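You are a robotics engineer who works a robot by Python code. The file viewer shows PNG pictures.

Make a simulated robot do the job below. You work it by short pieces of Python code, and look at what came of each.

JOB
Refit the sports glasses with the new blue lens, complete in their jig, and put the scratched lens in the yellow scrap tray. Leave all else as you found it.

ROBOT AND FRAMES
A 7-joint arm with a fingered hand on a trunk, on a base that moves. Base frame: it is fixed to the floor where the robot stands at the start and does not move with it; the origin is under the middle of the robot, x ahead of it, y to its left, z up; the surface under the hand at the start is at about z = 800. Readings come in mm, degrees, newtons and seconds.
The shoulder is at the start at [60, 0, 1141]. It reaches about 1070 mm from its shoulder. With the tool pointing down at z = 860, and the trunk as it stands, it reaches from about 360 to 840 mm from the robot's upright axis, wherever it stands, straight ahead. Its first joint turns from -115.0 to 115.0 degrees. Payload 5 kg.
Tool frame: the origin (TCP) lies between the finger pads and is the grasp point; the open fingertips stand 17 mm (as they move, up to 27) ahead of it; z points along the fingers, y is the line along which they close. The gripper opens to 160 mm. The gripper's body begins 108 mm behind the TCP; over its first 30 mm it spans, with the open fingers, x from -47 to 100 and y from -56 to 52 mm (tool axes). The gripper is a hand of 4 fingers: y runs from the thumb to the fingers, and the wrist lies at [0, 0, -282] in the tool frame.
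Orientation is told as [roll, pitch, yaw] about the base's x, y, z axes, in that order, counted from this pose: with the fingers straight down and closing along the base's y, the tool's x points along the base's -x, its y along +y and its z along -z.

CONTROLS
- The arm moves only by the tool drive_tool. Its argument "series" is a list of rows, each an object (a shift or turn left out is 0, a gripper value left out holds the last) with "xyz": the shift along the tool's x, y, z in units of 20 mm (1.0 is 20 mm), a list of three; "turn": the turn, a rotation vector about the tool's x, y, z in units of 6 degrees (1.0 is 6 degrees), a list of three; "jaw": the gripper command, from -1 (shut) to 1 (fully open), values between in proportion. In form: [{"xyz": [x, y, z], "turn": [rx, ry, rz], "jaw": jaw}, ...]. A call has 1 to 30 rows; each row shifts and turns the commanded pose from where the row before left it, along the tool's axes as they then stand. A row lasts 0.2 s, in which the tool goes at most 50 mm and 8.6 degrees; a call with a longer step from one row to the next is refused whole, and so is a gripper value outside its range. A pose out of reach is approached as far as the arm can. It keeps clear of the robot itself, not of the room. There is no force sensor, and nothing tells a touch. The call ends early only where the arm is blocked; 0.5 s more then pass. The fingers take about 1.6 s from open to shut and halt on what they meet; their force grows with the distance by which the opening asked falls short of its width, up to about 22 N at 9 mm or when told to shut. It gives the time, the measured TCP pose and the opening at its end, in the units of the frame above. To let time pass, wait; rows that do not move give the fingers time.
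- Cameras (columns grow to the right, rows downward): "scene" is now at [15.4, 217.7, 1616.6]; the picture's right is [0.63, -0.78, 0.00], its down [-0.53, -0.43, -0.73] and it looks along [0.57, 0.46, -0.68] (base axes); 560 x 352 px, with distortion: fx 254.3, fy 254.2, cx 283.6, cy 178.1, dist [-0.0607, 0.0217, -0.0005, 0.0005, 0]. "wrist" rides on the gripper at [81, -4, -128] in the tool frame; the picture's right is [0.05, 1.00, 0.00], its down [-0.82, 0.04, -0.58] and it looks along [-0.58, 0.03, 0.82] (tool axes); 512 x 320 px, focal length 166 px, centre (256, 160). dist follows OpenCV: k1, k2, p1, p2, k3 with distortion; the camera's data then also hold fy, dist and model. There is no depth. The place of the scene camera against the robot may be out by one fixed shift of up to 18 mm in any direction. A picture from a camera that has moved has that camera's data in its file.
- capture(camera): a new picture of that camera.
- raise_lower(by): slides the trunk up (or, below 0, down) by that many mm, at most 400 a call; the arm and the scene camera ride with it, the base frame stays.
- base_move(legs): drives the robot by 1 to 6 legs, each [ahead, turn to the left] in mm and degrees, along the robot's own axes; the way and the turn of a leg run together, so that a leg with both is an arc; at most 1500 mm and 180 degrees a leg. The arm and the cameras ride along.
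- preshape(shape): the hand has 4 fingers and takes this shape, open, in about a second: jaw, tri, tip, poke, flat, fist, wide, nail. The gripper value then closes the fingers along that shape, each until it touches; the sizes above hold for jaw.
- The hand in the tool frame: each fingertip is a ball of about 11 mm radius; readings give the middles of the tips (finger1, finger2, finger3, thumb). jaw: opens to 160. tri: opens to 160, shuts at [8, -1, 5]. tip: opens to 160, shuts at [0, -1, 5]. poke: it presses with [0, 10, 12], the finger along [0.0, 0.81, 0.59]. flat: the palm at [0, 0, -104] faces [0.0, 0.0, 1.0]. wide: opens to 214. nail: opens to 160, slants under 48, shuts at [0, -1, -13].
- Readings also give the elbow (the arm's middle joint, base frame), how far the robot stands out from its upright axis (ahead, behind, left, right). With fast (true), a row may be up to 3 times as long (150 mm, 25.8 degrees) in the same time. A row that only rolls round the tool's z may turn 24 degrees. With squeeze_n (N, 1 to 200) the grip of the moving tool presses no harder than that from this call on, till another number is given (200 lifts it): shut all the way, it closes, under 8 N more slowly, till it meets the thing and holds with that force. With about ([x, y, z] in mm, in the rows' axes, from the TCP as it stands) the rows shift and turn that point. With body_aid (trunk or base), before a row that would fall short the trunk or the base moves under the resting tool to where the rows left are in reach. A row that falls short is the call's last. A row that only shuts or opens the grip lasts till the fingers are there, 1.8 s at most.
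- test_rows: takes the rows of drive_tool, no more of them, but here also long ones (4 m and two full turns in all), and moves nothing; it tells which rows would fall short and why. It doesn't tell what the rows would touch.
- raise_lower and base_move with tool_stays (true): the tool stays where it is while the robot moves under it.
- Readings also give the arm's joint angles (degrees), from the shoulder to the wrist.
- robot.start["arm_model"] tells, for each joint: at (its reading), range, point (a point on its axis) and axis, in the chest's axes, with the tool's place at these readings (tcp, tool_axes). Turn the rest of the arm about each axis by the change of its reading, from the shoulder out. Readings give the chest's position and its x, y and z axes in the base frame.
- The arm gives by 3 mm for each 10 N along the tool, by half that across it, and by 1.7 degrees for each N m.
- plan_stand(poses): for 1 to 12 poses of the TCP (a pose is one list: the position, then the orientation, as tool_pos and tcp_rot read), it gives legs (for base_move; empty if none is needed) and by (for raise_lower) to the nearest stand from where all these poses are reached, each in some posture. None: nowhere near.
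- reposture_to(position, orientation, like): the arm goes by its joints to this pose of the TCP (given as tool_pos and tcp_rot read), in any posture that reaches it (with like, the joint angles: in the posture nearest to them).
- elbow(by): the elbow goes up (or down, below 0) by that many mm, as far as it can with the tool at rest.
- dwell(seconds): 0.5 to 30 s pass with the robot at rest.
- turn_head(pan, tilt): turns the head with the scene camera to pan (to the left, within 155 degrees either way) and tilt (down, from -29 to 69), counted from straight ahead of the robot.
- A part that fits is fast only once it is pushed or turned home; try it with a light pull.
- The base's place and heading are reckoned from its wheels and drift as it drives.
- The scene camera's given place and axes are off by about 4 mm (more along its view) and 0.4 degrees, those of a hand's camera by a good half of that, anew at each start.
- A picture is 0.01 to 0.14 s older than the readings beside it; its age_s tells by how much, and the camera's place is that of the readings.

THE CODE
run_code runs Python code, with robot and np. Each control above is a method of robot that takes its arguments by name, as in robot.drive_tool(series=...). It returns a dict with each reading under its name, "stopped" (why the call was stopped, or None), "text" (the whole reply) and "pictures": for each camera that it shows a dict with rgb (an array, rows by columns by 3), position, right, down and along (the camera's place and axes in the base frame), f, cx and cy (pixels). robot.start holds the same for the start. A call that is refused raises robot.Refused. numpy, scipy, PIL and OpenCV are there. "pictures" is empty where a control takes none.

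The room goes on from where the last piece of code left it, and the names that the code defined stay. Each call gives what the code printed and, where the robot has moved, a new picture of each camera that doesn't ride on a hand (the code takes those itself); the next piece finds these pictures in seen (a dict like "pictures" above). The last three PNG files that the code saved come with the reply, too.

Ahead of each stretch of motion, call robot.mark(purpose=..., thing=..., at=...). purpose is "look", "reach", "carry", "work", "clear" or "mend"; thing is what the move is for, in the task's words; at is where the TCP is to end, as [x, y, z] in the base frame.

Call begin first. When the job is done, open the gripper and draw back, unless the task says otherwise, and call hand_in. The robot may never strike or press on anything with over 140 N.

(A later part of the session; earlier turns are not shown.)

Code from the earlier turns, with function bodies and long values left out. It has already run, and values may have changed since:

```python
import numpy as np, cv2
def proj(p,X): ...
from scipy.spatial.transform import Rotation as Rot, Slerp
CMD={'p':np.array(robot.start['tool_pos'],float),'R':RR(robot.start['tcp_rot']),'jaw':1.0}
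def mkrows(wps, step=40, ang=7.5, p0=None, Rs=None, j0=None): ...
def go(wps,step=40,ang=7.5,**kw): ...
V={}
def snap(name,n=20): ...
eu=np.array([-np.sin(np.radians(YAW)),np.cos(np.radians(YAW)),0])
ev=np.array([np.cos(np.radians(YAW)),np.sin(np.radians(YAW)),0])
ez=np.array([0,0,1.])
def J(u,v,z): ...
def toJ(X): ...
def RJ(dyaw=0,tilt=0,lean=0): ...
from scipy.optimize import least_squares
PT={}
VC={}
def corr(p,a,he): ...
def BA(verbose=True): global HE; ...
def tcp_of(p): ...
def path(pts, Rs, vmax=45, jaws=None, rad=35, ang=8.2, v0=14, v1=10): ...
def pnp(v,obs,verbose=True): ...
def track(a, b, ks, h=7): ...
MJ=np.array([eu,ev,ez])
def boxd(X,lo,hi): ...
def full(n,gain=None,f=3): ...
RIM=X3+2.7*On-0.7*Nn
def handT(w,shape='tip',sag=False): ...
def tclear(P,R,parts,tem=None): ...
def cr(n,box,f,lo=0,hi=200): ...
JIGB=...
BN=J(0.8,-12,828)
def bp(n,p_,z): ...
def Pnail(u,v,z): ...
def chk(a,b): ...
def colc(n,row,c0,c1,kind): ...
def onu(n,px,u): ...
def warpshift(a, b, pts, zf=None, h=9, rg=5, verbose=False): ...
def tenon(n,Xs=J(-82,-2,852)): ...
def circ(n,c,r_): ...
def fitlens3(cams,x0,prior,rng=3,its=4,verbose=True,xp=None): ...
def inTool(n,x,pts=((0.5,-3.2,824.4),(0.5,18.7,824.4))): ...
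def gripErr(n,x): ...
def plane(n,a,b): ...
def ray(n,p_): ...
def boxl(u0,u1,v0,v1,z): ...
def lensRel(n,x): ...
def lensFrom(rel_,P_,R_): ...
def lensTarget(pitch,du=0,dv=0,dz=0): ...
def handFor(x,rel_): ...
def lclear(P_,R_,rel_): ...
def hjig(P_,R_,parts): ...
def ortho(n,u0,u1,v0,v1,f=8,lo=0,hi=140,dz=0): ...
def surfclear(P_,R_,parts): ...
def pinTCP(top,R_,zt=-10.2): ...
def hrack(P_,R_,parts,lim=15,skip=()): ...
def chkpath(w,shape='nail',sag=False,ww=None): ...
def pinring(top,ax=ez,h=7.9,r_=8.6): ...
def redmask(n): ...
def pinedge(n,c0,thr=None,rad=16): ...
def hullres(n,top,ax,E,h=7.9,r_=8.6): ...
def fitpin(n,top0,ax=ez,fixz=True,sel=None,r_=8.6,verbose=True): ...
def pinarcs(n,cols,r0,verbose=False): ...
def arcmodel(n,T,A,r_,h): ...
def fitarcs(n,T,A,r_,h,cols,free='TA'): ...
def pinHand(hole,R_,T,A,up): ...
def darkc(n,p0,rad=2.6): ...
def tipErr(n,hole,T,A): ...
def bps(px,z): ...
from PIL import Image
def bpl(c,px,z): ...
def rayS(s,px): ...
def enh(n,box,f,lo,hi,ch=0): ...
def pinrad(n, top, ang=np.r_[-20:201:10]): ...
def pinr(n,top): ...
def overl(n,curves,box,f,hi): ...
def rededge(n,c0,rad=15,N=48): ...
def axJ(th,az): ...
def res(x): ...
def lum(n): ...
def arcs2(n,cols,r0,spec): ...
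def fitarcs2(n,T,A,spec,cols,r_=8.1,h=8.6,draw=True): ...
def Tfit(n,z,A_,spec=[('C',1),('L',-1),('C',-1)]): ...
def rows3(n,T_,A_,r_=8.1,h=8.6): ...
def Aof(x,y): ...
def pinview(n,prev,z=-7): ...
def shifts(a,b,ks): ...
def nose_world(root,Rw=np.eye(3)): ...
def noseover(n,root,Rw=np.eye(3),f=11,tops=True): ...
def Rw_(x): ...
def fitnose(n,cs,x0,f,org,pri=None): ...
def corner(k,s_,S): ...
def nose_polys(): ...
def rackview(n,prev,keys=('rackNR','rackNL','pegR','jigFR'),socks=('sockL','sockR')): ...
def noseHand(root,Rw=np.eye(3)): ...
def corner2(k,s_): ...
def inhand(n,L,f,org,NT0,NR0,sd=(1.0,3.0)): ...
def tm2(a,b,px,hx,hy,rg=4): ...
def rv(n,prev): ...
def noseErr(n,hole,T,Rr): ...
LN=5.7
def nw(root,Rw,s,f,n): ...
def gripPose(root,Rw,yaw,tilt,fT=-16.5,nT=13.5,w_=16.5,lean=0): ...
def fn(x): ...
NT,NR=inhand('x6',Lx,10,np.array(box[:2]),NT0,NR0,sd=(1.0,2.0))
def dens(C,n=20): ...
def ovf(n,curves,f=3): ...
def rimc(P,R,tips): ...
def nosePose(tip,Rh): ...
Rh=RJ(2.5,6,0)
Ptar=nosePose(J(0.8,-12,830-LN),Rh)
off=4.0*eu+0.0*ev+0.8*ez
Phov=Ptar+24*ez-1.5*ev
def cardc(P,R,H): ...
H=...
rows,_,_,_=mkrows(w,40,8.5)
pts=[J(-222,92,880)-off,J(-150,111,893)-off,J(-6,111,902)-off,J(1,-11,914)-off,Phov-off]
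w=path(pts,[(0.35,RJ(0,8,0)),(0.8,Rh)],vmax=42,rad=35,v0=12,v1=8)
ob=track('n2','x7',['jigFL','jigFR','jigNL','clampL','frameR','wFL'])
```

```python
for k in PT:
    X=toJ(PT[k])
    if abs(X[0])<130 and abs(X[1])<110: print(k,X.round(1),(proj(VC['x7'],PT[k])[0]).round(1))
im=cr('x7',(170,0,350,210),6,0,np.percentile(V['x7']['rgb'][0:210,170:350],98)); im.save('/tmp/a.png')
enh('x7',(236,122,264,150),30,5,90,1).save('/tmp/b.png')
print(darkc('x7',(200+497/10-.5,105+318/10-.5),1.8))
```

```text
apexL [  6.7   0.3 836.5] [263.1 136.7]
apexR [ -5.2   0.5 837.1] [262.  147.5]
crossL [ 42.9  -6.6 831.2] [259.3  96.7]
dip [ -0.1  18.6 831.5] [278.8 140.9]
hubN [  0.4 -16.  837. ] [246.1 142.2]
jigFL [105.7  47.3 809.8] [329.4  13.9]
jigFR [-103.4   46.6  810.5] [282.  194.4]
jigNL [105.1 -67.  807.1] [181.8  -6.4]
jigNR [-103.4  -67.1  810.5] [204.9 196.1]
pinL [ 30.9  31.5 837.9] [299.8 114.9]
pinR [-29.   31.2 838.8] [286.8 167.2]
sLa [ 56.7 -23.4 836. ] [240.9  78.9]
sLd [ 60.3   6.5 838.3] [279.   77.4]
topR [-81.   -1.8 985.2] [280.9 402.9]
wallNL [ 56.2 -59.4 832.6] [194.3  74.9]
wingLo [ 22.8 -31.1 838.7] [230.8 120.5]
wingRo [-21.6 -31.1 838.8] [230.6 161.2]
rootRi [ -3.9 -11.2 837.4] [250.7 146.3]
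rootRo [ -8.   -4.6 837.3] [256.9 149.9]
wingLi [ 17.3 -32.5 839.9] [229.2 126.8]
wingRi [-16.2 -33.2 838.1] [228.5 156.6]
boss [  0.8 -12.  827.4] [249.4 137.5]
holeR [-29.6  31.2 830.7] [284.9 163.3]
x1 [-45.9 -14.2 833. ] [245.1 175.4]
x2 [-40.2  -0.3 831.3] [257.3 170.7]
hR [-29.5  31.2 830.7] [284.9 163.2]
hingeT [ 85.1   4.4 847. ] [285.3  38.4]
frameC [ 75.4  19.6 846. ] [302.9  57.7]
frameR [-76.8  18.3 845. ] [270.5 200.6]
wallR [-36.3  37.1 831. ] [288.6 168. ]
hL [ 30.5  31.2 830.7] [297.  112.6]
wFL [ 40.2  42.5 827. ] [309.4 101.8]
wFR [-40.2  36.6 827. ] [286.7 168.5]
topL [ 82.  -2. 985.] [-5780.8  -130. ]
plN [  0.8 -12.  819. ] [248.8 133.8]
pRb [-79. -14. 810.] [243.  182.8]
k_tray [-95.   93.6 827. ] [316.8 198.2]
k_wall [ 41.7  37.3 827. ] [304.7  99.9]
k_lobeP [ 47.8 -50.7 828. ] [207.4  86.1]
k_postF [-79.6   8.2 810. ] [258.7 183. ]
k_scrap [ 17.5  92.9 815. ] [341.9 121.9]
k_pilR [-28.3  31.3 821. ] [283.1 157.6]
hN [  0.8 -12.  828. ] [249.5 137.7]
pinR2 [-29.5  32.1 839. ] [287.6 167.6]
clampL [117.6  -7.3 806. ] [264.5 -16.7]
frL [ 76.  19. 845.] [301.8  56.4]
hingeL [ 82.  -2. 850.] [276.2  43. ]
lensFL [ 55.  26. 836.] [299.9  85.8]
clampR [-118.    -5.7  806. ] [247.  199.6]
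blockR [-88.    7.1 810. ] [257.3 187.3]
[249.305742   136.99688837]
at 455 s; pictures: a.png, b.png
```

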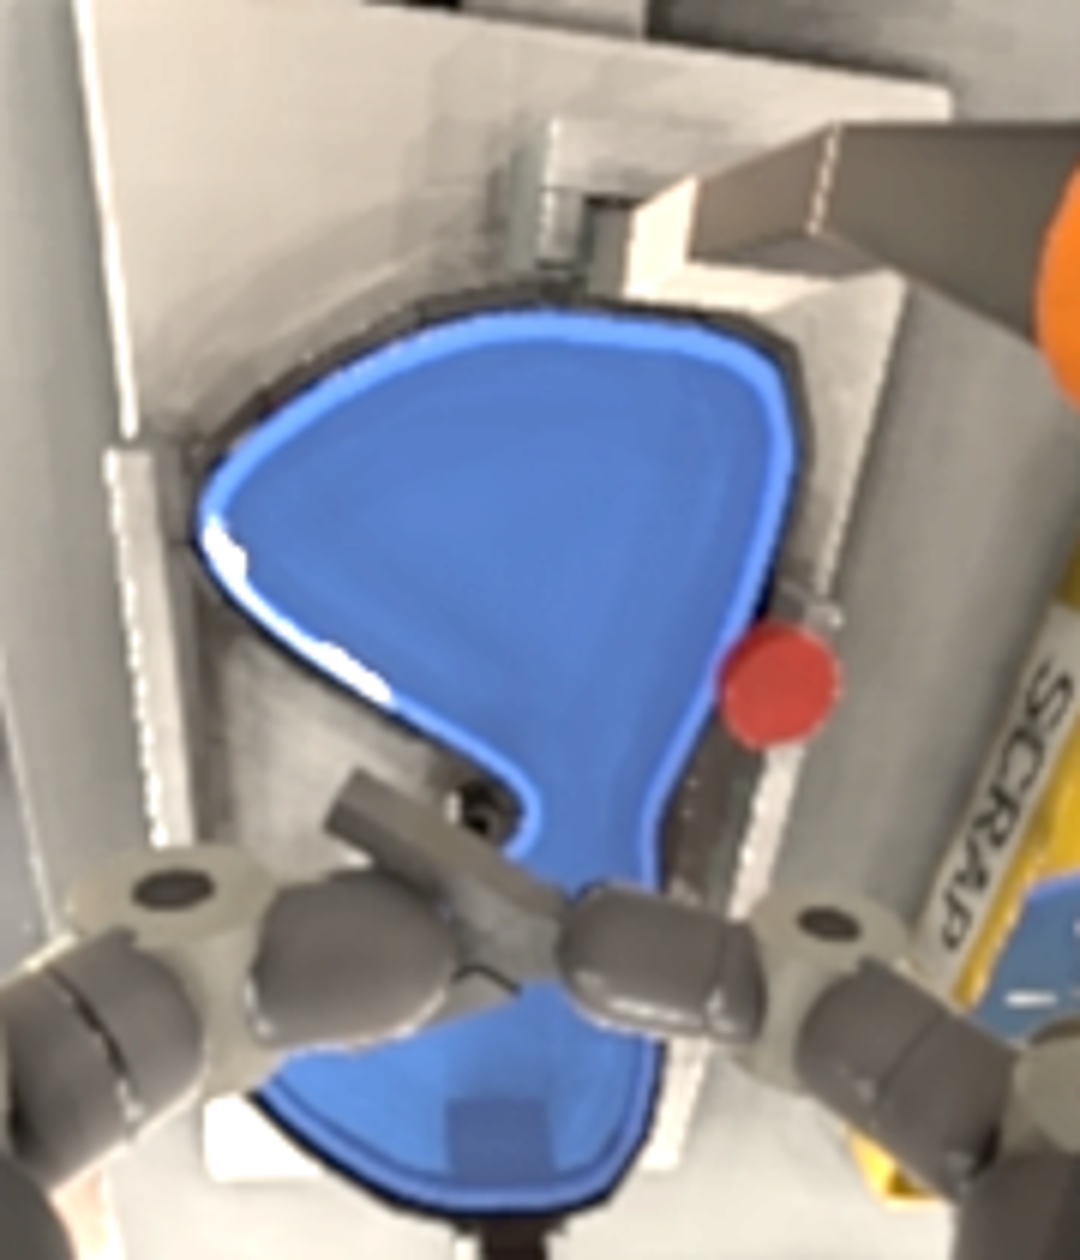

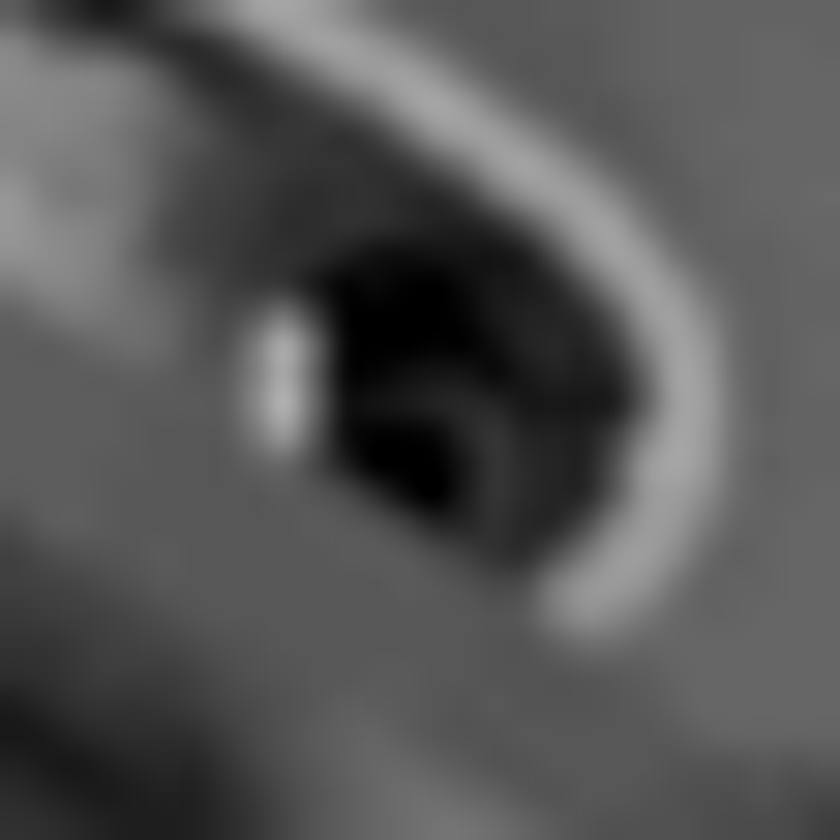

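```python
ob={k:v for k,v in track('n2','x7',['jigFL','jigFR','jigNR','wFL','wallNL','frameR']).items()}; print(ob)
ob2={'jigFL':np.array([952,90])/6+[170,0]-.5,'jigFR':np.array([677,1168])/6+[170,0]-.5,'jigNR':np.array([207,1180])/6+[170,0]-.5,'wallNL':np.array([152,449])/6+[170,0]-.5,'wFL':np.array([843,607])/6+[170,0]-.5}
print(ob2)
P_,R_=pnp('x7',ob2); print({k:(np.array(v)-proj(VC['x7'],PT[k])[0]).round(2) for k,v in ob2.items()})
hole=bp('x7',np.array([249.0,137.1]),828); print('hole',toJ(hole)); print('pin',toJ(bp('x7',np.array([779,688])/6+[170,0]-.5,839)))
bx=(200,105,305,195)
Lx7=[((238,322),'it',1),((297,229),'ob',1),((562,606),'rot',-1),((495,568),'rit',-1),((283,703),'ot',-1)]
NT7,NR7=inhand('x7',Lx7,10,np.array(bx[:2]),NT,NR,sd=(1.0,2.0))
noseErr('x7',hole,NT,NR); noseErr('x7',hole,NT7,NR7)
circ=lambda C,r_:np.array([C+r_*(np.cos(t)*eu+np.sin(t)*ev) for t in np.linspace(0,2*np.pi,30)])
overl('x7',nose_world(P_+R_@NT,R_@NR)+[circ(hole,2),circ(hole,3.8)],bx,10,90).save('/tmp/a.png')
P3,R3=tcp_of(VC['n3']); print(toJ(P3)); overl('n3',nose_world(BN),bx,10,np.percentile(V['n3']['rgb'][105:195,200:305],98)).save('/tmp/b.png')
```

```text
{'jigFR': (np.float64(281.82), np.float64(193.95)), 'jigNR': (np.float64(205.03), np.float64(195.77)), 'wFL': (np.float64(308.8), np.float64(101.09)), 'wallNL': (np.float64(193.98), np.float64(74.99)), 'frameR': (np.float64(270.45), np.float64(200.0))}
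{'jigFL': array([328.16666667,  14.5       ]), 'jigFR': array([282.33333333, 194.16666667]), 'jigNR': array([204.        , 196.16666667]), 'wallNL': array([194.83333333,  74.33333333]), 'wFL': array([310.        , 100.66666667])}
x7 tcp [ -0.1  -8.9 853.4] act-cmd [2.8 0.3 0.3] rms 0.51
{'jigFL': array([-0.58,  0.43]), 'jigFR': array([ 0.46, -0.04]), 'jigNR': array([-0.86,  0.22]), 'wallNL': array([ 0.15, -0.06]), 'wFL': array([ 0.82, -0.64])}
hole [  0.91396273 -12.5606897  828.        ]
pin [ 31.36541036  30.66469693 839.        ]
x7 shift [-0.16 -0.04  0.11] turn [ 0.1 -0.7  0.2] rms px 0.24
x7 tip - hole [-1.26 -0.56 19.74] turn about u,v,z [-8.8  0.9  1. ]
x7 tip - hole [-1.49 -0.59 19.63] turn about u,v,z [-8.7  0.2  0.8]
[  0.57755577 -11.20802906 828.2194488 ]
at 455 s; pictures: a.png, b.png
```

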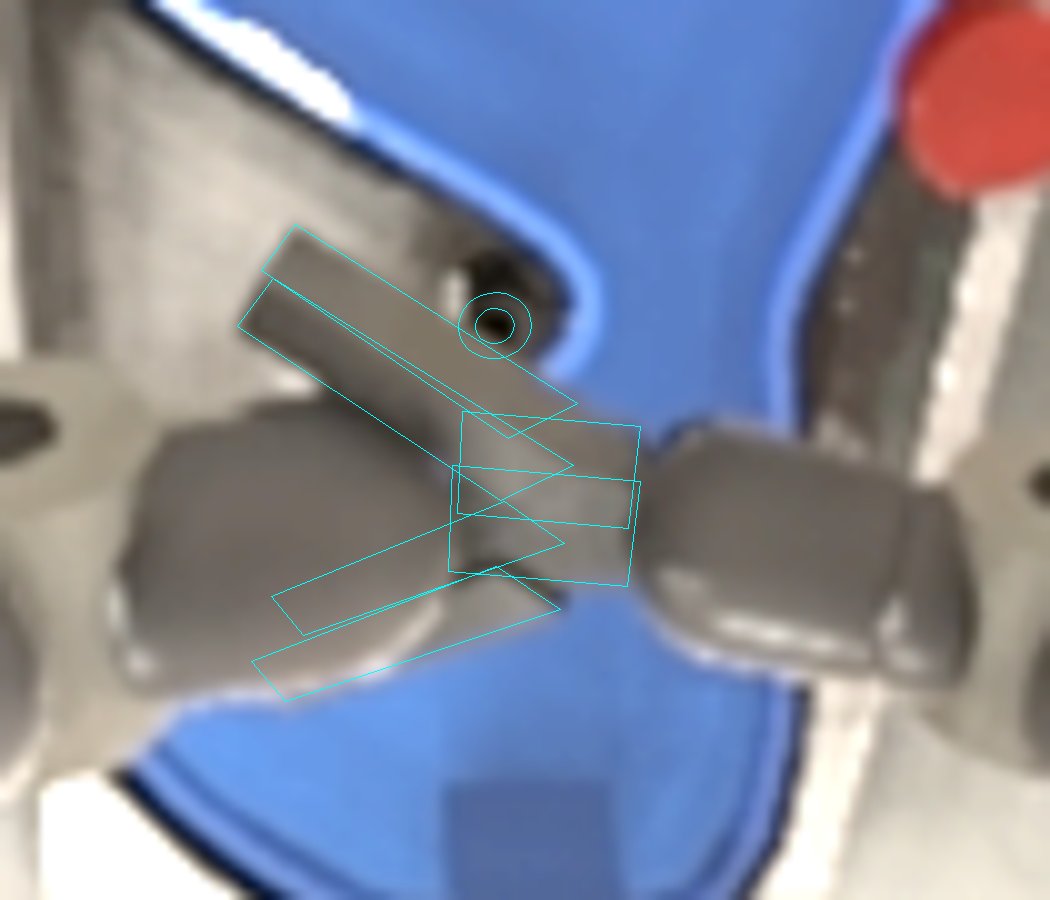

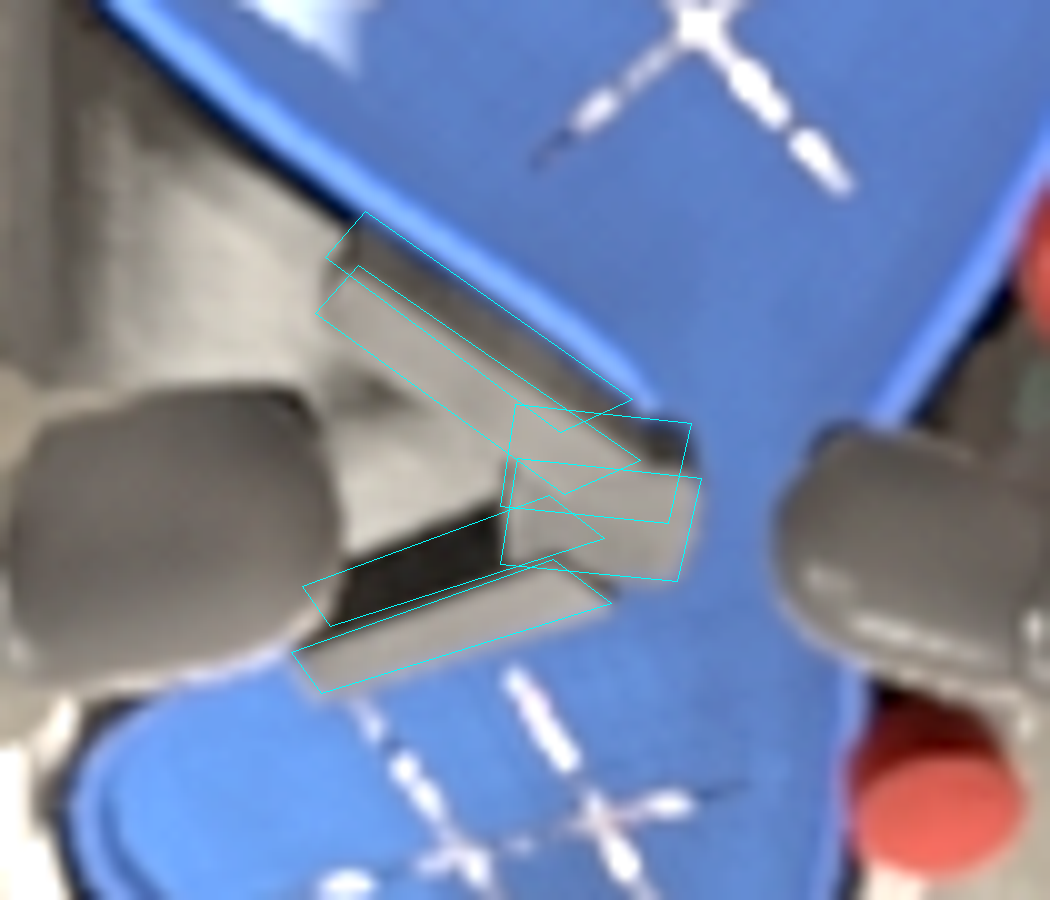

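```python
PT['hN7']=hole
K7=['jigFL','jigFR','jigNR','wallNL','wFL','pinL','k_lobeP','frameR']
p0=CMD['p']+1.35*eu+0.57*ev
r=go([(p0-8*ez,CMD['R'],None,50),(p0-14*ez,CMD['R'],None,50),(p0-17.5*ez,CMD['R'],None,50)])
def jview(n,prev='x7',keys=K7):
    snap(n,60); VC[n]=corr(V[n],np.zeros(6),HE)
    ob=track(prev,n,keys); ob={k:v for k,v in ob.items() if 8<v[1]<312}
    P_,R_=pnp(n,ob); print({k:(np.array(v)-proj(VC[n],PT[k])[0]).round(2).tolist() for k,v in ob.items()}); return P_,R_
P_,R_=jview('x8'); e=noseErr('x8',hole,NT,NR)
overl('x8',nose_world(P_+R_@NT,R_@NR)+[circ(hole,2),circ(hole,3.8)],bx,10,90).save('/tmp/a.png'); full('x8')
```

```text
t 455.5 pos [420.0, 343.9, 838.3] rot [6.1, 0.0, -75.7] w 14.1 stop None | cmd [419.  339.8 835.6] [  6.    0.  -75.5]
  tips [[30.2, 100.9, 2.7], [0.1, 15.2, -12.3], [-29.9, 100.3, 2.1], [0.3, -21.6, -13.7]] q [-46.5, 33.2, -1.1, 117.7, -13.4, 27.8, 29.9] chest [0.4, -0.1, 1141.3]
std 2.876424493752641
x8 cam [381.3 418.3 965.3] in tool [  81.7   -5.5 -128.3]
x8 tcp [  1.5  -7.7 837.9] act-cmd [3.  0.9 2.3] rms 0.29
{'jigFL': [-0.27, 0.23], 'jigFR': [0.42, 0.09], 'jigNR': [0.04, 0.16], 'wallNL': [0.14, -0.61], 'frameR': [-0.2, 0.32]}
x8 tip - hole [0.28 0.53 4.25] turn about u,v,z [-8.2  0.7  1.1]
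at 456 s; pictures: scene, a.png, full.png
```

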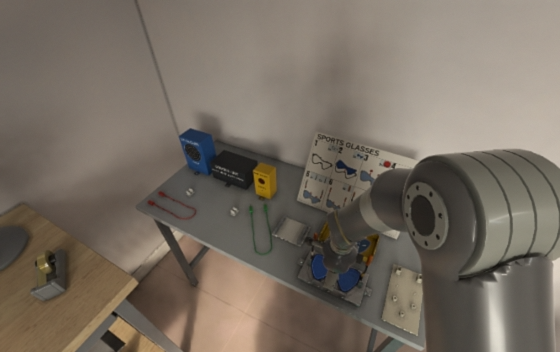

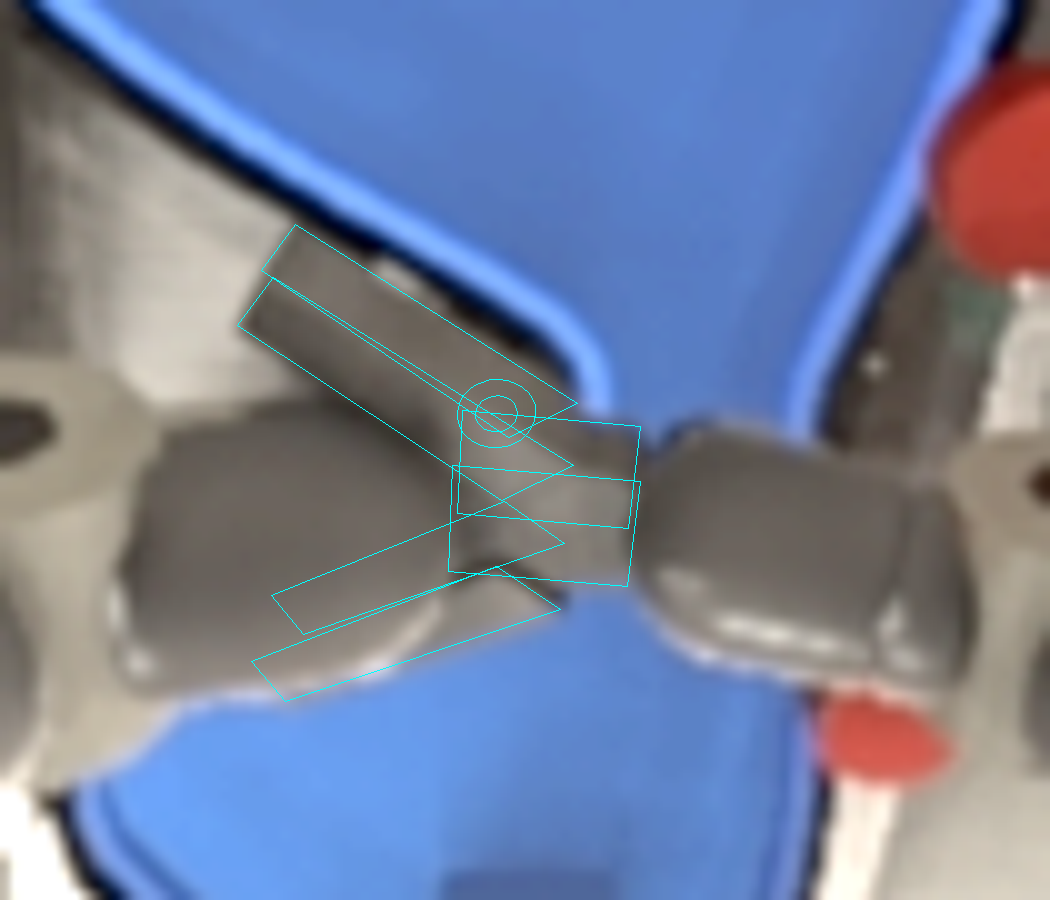

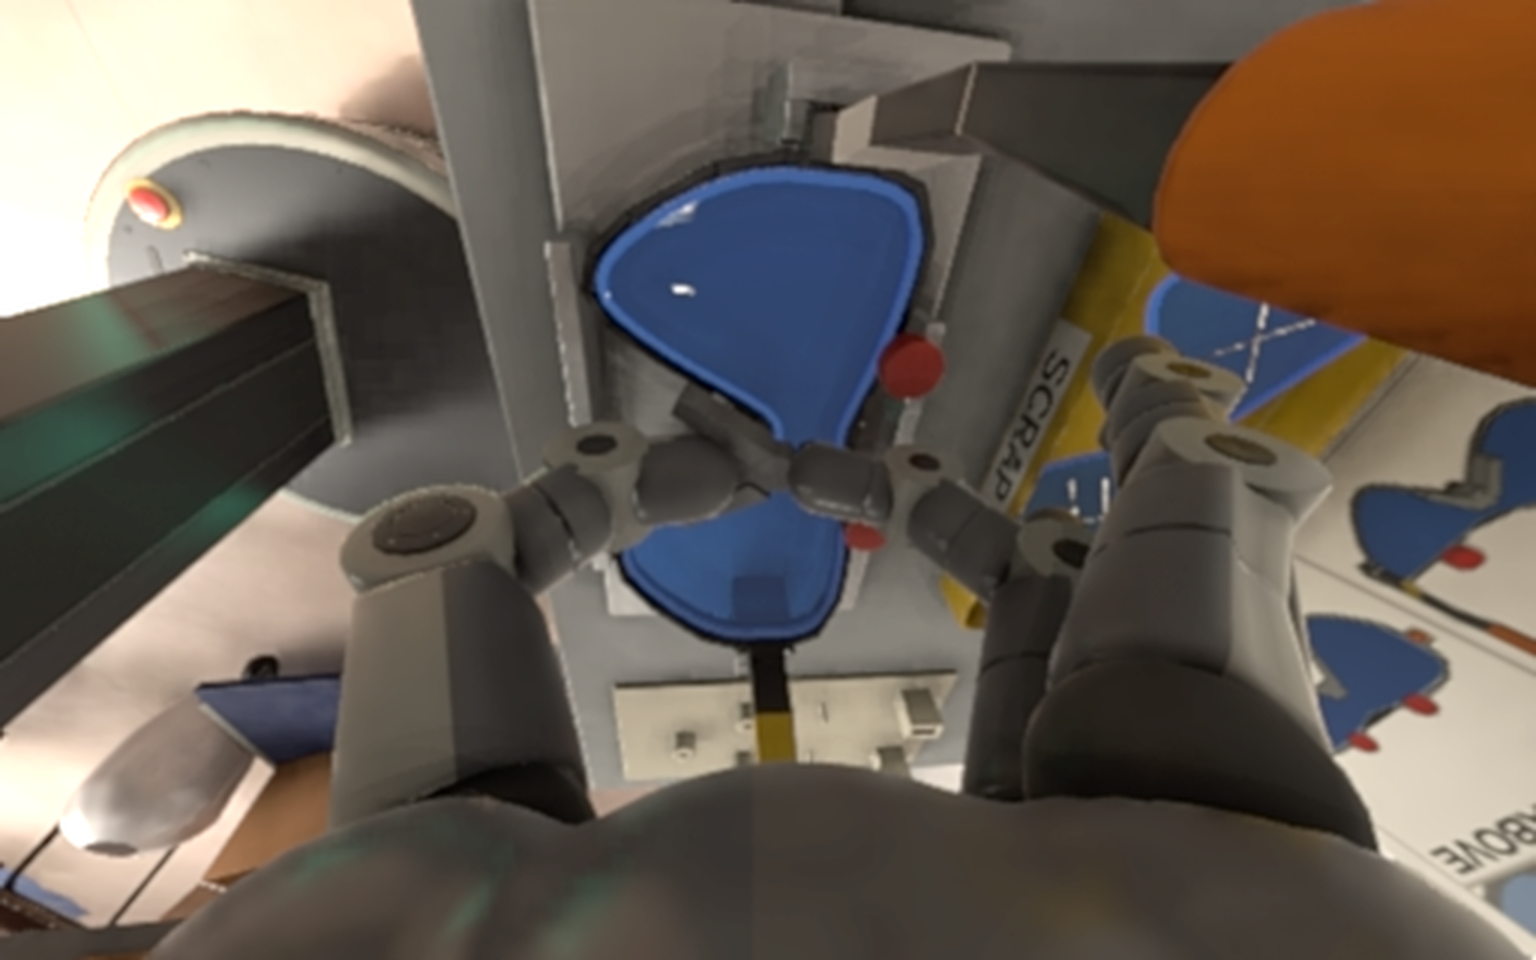

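```python
from scipy.ndimage import map_coordinates, gaussian_filter
print(np.shape(RIM), toJ(np.array(RIM)[:3]) if np.shape(RIM)[1]==3 else RIM[:3])
RW=np.array(RIM,float); RW=RW if RW[:,0].mean()>200 else np.array([J(*x) for x in RW])
ovf('x7',[RW[::2]]).save('/tmp/a.png')
```

```text
(220, 3) [[  0.5429317   21.38552781 823.73094553]
 [  2.37548503  21.46641501 823.74310769]
 [  4.24583168  21.69419679 823.78075474]]
at 456 s; pictures: a.png
```

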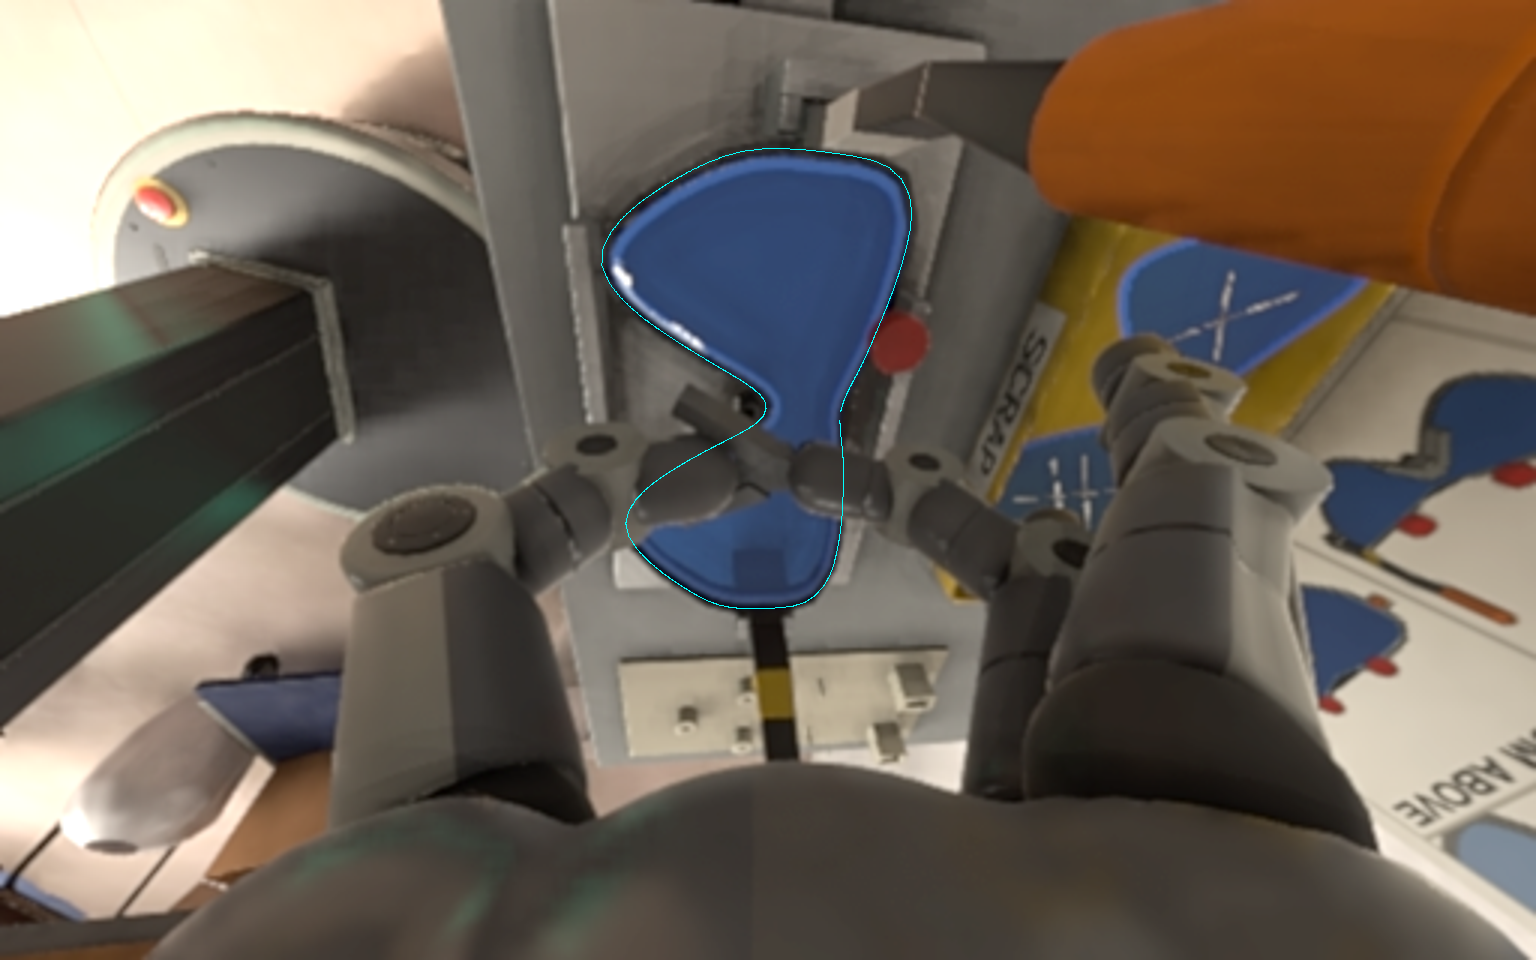

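```python
RJ_=toJ(RW); tg=np.roll(RJ_,-1,0)-np.roll(RJ_,1,0); nr=np.c_[-tg[:,1],tg[:,0],0*tg[:,0]]; nr/=np.linalg.norm(nr,axis=1)[:,None]
sel=((RJ_[:,0]>14)&~((RJ_[:,1]>15)&(abs(RJ_[:,0]-30)<14)))|(RJ_[:,0]<-62)|((RJ_[:,1]>15)&(RJ_[:,0]>2)&(RJ_[:,0]<16))
ds=np.arange(-5,5.01,.5); G3=np.array([[J(*(RJ_[i]+nr[i]*d_+[0,0,1.5])) for d_ in ds] for i in np.where(sel)[0]])
def blue(n):
    a=V[n]['rgb'].astype(float); return gaussian_filter(np.clip(a[...,2]-a[...,0],0,None),.6)
def samp(img,c):
    U=proj(c,G3.reshape(-1,3)); s_=map_coordinates(img,[U[:,1],U[:,0]],order=1).reshape(G3.shape[:2]); s_=s_-s_.mean(1,keepdims=True); return s_/(np.linalg.norm(s_,axis=1,keepdims=True)+5)
def lensview(n,ref='x7',verbose=True):
    A=samp(blue(ref),VC[ref]); B=blue(n); base=VC[n]; z6=np.zeros(6)
    def cam(a):
        q=dict(base); Rn=Rot.from_rotvec(np.radians(a[3:])).as_matrix(); q['position']=hole+Rn@(base['position']-hole)+a[:3]
        for k in ('right','down','along'): q[k]=Rn@base[k]
        return q
    s=least_squares(lambda a:np.r_[(samp(B,cam(a))-A).ravel()/.05,a[:3]/1.0,a[3:]/.15],z6,loss='soft_l1',diff_step=None,x_scale=[1,1,1,.3,.3,.3])
    VC[n+'L']=cam(s.x); V[n+'L']=V[n]; print(n,'lens-based shift',(MJ@s.x[:3]).round(2),'turn',(MJ@s.x[3:]).round(2),'rms',np.sqrt((s.fun**2).mean()).round(2)); return tcp_of(VC[n+'L'])
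lensview('x8'); e=noseErr('x8L',hole,NT,NR); e=noseErr('x8L',hole,NT7,NR7)
```

```text
x8 lens-based shift [-0.07  0.21  0.16] turn [ 0.05 -0.01 -0.14] rms 0.43
x8L tip - hole [0.21 0.74 4.41] turn about u,v,z [-8.2  0.7  1. ]
x8L tip - hole [-0.02  0.71  4.29] turn about u,v,z [-8.1 -0.   0.8]
at 456 s; pictures: none, as the robot has not moved
```

```python
p0=CMD['p']-0.1*eu-0.5*ev
r=go([(p0-2.5*ez,CMD['R'],None,50),(p0-4.5*ez,CMD['R'],None,50),(p0-6.3*ez,CMD['R'],None,50)])
P_,R_=jview('x9','x8'); e=noseErr('x9',hole,NT,NR); lensview('x9'); e=noseErr('x9L',hole,NT,NR)
overl('x9',nose_world(P_+R_@NT,R_@NR)+[circ(hole,2),circ(hole,3.8)],bx,10,90).save('/tmp/a.png')
```

```text
t 456.6 pos [417.7, 342.5, 831.2] rot [6.1, 0.1, -75.7] w 14.3 stop None | cmd [418.5 339.6 829.3] [  6.    0.  -75.5]
  tips [[30.2, 100.9, 2.7], [-0.2, 15.7, -12.1], [-29.9, 100.3, 2.1], [0.1, -21.3, -14.7]] q [-46.5, 33.9, -1.2, 118.0, -13.2, 26.6, 30.3] chest [0.6, -0.1, 1141.3]
std 3.305469827689413
x9 cam [381.2 416.1 957.5] in tool [  80.6   -3.7 -127.3]
x9 tcp [  0.6  -8.8 830.4] act-cmd [2.3 0.3 1.1] rms 0.27
{'jigFR': [0.64, 0.14], 'jigNR': [-0.22, 0.11], 'wallNL': [0.36, -0.38], 'wFL': [-0.17, 0.26], 'pinL': [-0.28, -0.16], 'k_lobeP': [-0.09, 0.13], 'frameR': [-0.19, 0.06]}
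x9 tip - hole [-0.57 -0.61 -3.23] turn about u,v,z [-8.1  0.7  1. ]
x9 lens-based shift [0.02 0.36 0.42] turn [ 0.06  0.05 -0.07] rms 0.47
x9L tip - hole [-0.55 -0.26 -2.81] turn about u,v,z [-8.1  0.7  0.9]
at 457 s; pictures: scene, a.png
```

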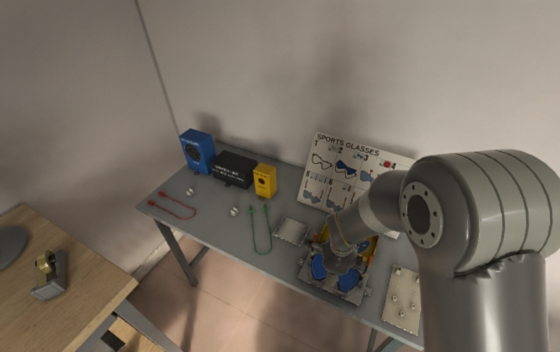

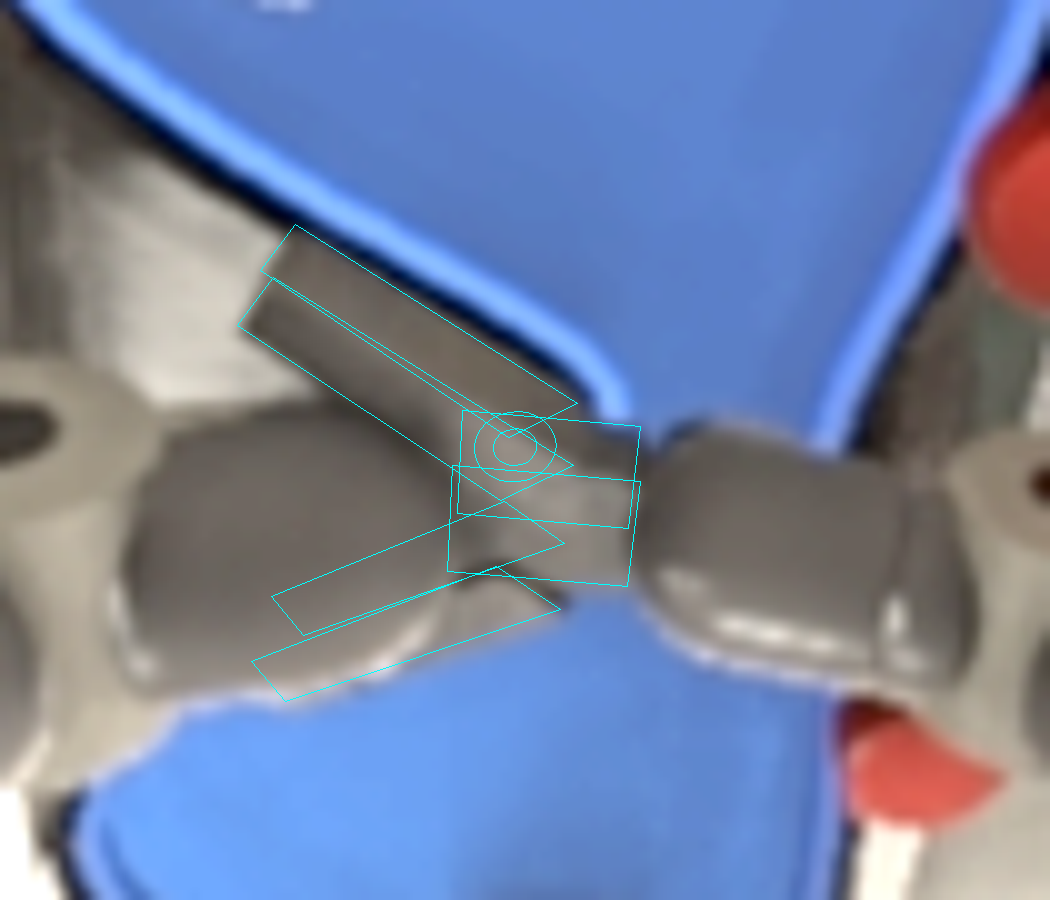

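```python
for nm,px,hx,hy in [('wing tip',(226,135),5,5),('right root',(251,163),7,4),('finger',(275,165),9,5),('thumb',(222,170),10,5)]: print(nm,tm2('x8','x9',px,hx,hy),tm2('x7','x8',px,hx,hy))
W=Image.new('RGB',(1400,1300)); b2=(215,120,285,185)
for i,n_ in enumerate(['x7','x8','x9','n3']): W.paste(cr(n_,b2,10,0,np.percentile(V[n_]['rgb'][120:185,215:285],97)),((i%2)*700,(i//2)*650))
W.save('/tmp/a.png')
```

```text
wing tip (array([0.38, 0.12]), 0.99) (array([0., 0.]), 0.98)
right root (array([0.38, 0.38]), 0.98) (array([0., 0.]), 0.99)
finger (array([0., 0.]), 1.0) (array([0., 0.]), 1.0)
thumb (array([0.38, 0.25]), 0.99) (array([0., 0.]), 1.0)
at 457 s; pictures: a.png
```

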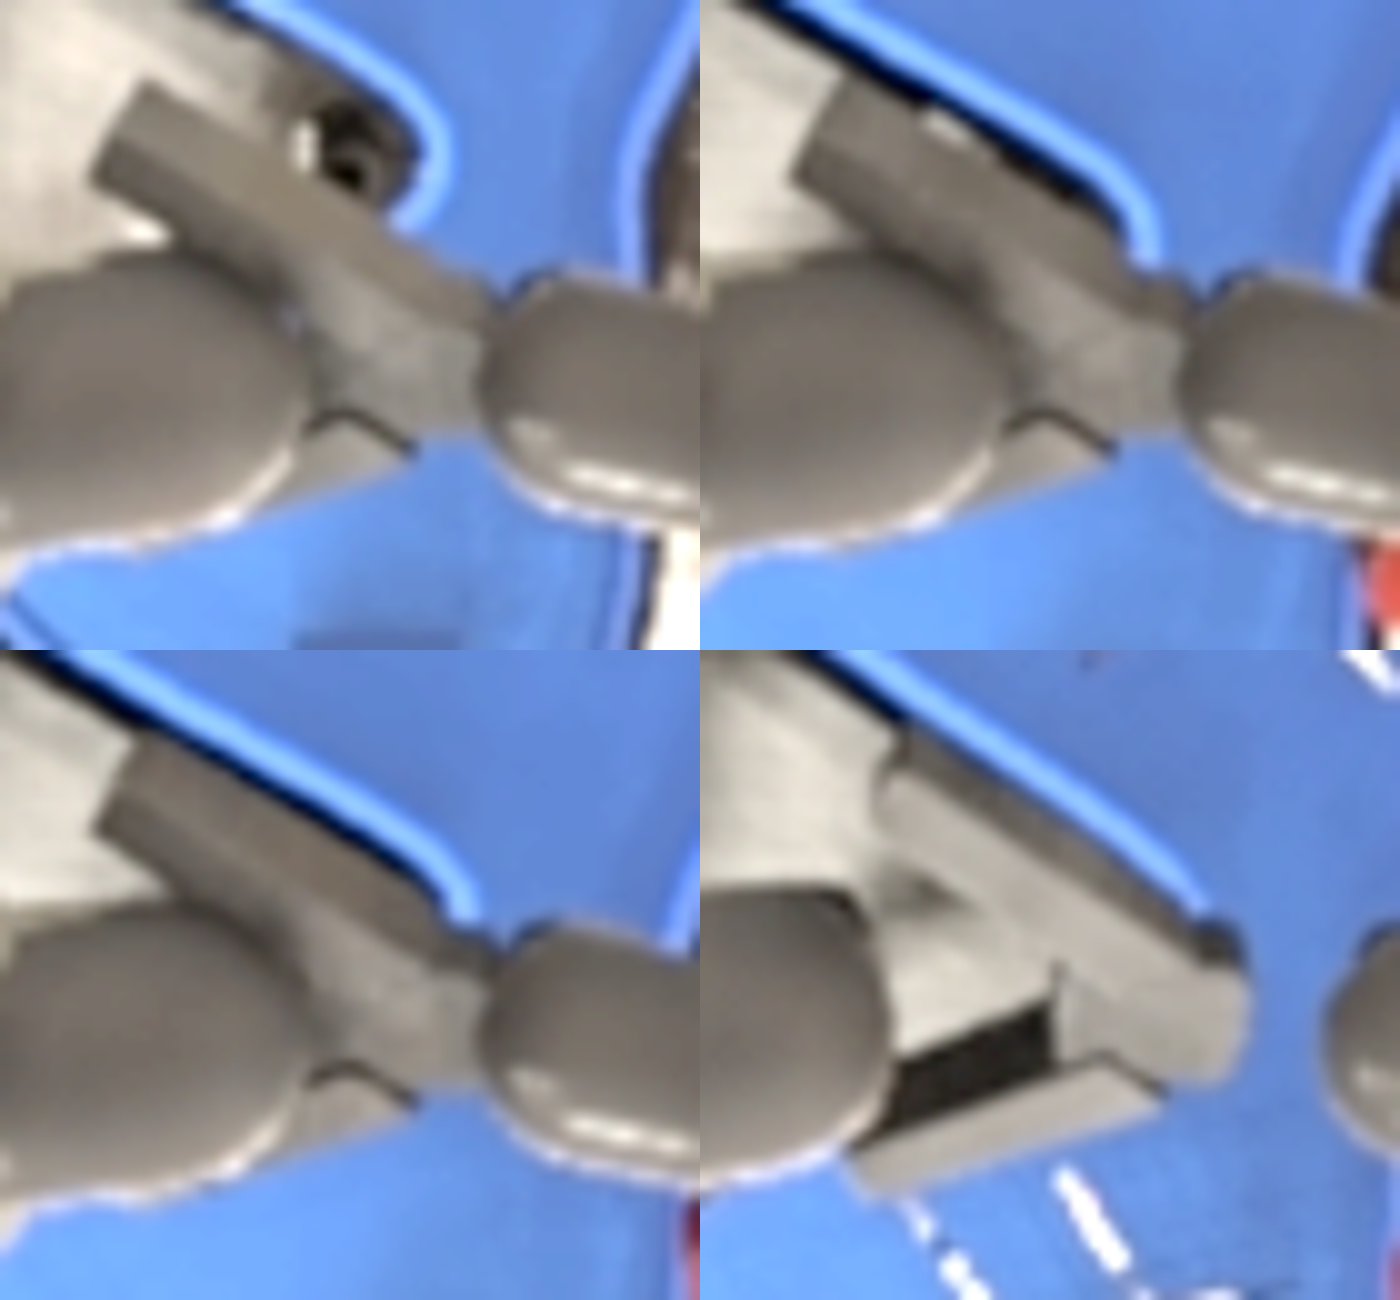

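```python
p_=CMD['p']-1.2*ez+0.2*eu
robot.mark(purpose='carry',thing='nose piece',at=[float(x) for x in p_])
r=go([(p_,CMD['R'],None,50)]+[(p_,CMD['R'],w_/80-1) for w_ in (17.5,22,27)])
P_,R_=jview('x10','x9'); lensview('x10')
overl('x10',nose_world(hole),bx,10,90).save('/tmp/a.png'); cr('x10',bx,10,0,90).save('/tmp/b.png')
```

```text
t 458.4 pos [417.7, 342.7, 831.0] rot [5.9, -0.1, -75.6] w 30.3 stop None | cmd [418.5 339.8 828.1] [  6.    0.  -75.5]
  tips [[30.7, 119.4, -8.6], [-0.5, 25.0, -11.5], [-30.2, 123.7, -14.1], [-0.3, -29.9, -14.2]] q [-46.4, 34.1, -1.0, 117.8, -13.1, 26.9, 30.1] chest [0.4, -0.3, 1141.3]
std 3.172102773452615
x10 cam [380.7 417.1 956.4] in tool [  81.    -4.3 -126.7]
x10 tcp [  1.2  -9.6 829.3] act-cmd [ 2.6 -0.5  1.1] rms 0.22
{'jigFR': [0.04, 0.16], 'jigNR': [0.26, 0.21], 'wallNL': [0.16, -0.2], 'wFL': [-0.25, 0.29], 'pinL': [0.05, -0.39], 'frameR': [-0.25, 0.14]}
x10 lens-based shift [0.24 0.4  0.65] turn [ 0.07  0.16 -0.13] rms 0.58
at 458 s; pictures: scene, a.png, b.png
```

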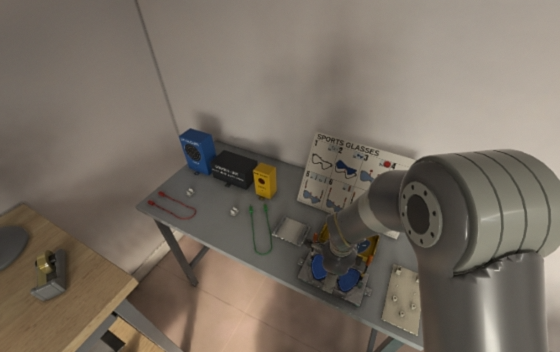

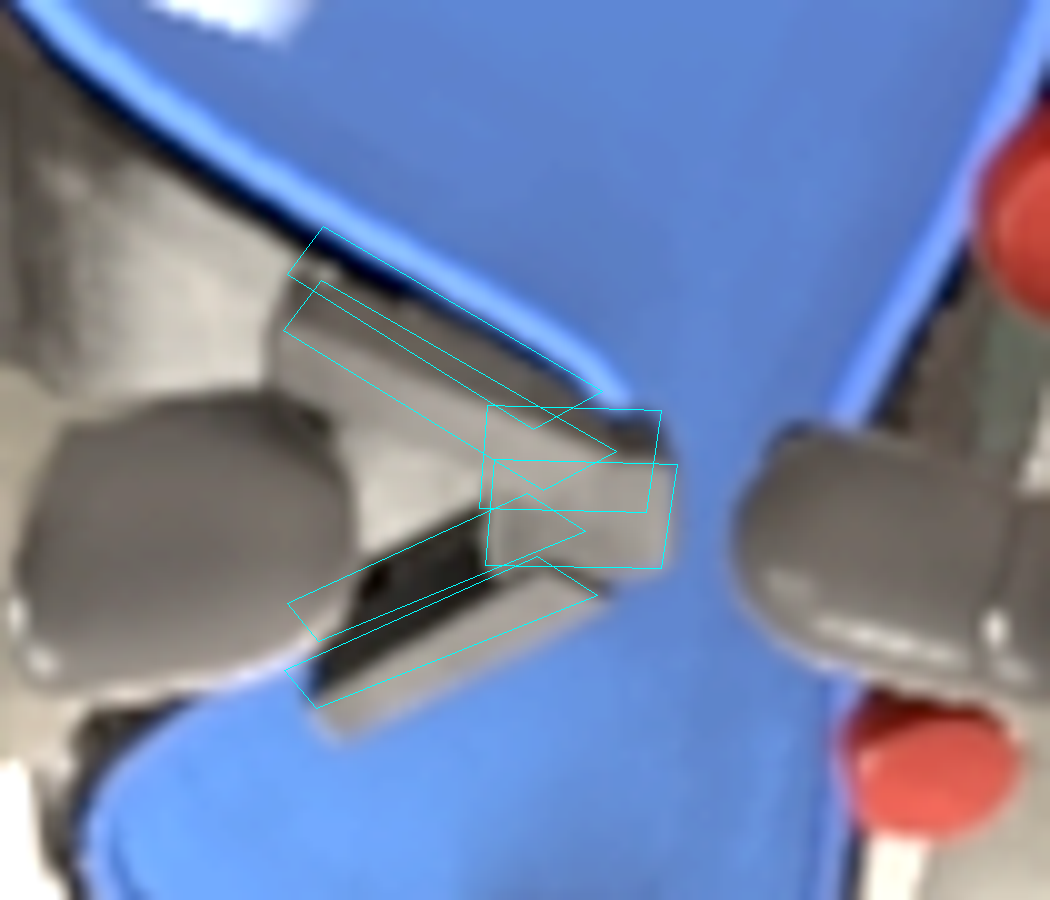

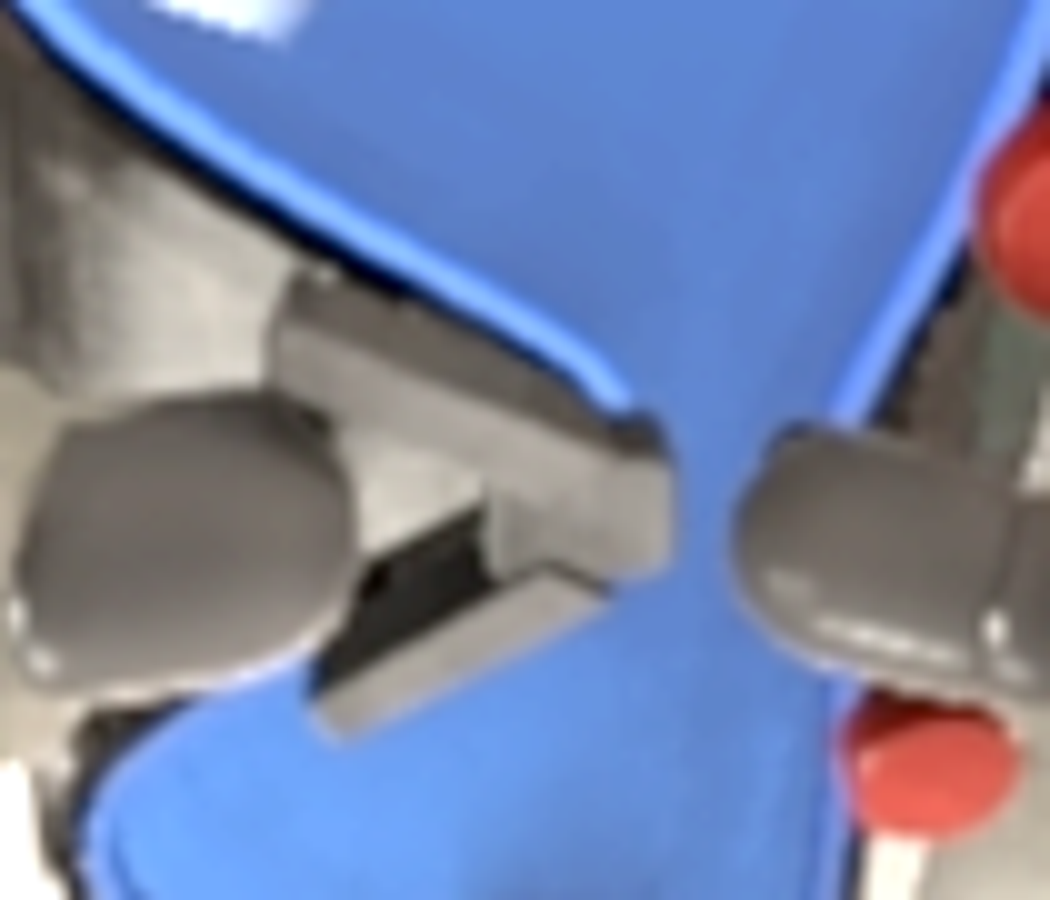

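```python
Lz=[((676,465),corner2('at',1)),((668,572),corner2('at',-1)),((660,415),corner2('ab',1)),((612,595),corner2('rot',-1)),((548,567),corner2('rit',-1)),((306,706),corner2('it',-1)),((342,745),corner2('ot',-1)),((268,375),corner2('it',1)),((290,322),corner2('ot',1)),((305,272),corner2('ob',1)),((490,530),corner2('bk',1))]
hJ=toJ(hole)
def fitseat(n,Lz,f=10,org=np.array(bx[:2])):
    M=np.array([m for _,m in Lz],float); U=np.array([p for p,_ in Lz],float)/f+org-.5
    def fn(x):
        Rw=Rw_(x[3:]); root=J(*x[:3]); t=toJ(root-(x[2]-827)*Rw@ez)
        return np.r_[(proj(VC[n],root+(M@MJ)@Rw.T)-U).ravel()/.4,(t[:2]-hJ[:2])/.3,x[4:]/5]
    s=least_squares(fn,np.r_[hJ,0,0,0],loss='soft_l1'); cov=np.linalg.inv(s.jac.T@s.jac); print(n,s.x.round(1),'sd',np.sqrt(np.diag(cov)).round(1),'rms',(np.sqrt((s.fun[:-4]**2).mean())*.4).round(2)); return s.x
xs=fitseat('x10L',Lz)
overl('x10L',nose_world(J(*xs[:3]),Rw_(xs[3:])),bx,10,90).save('/tmp/a.png')
```

```text
x10L [  0.8 -12.3 830.4   5.4  -2.    0.7] sd [0.3 0.2 0.5 0.6 1.2 0.9] rms 0.42
at 458 s; pictures: a.png
```

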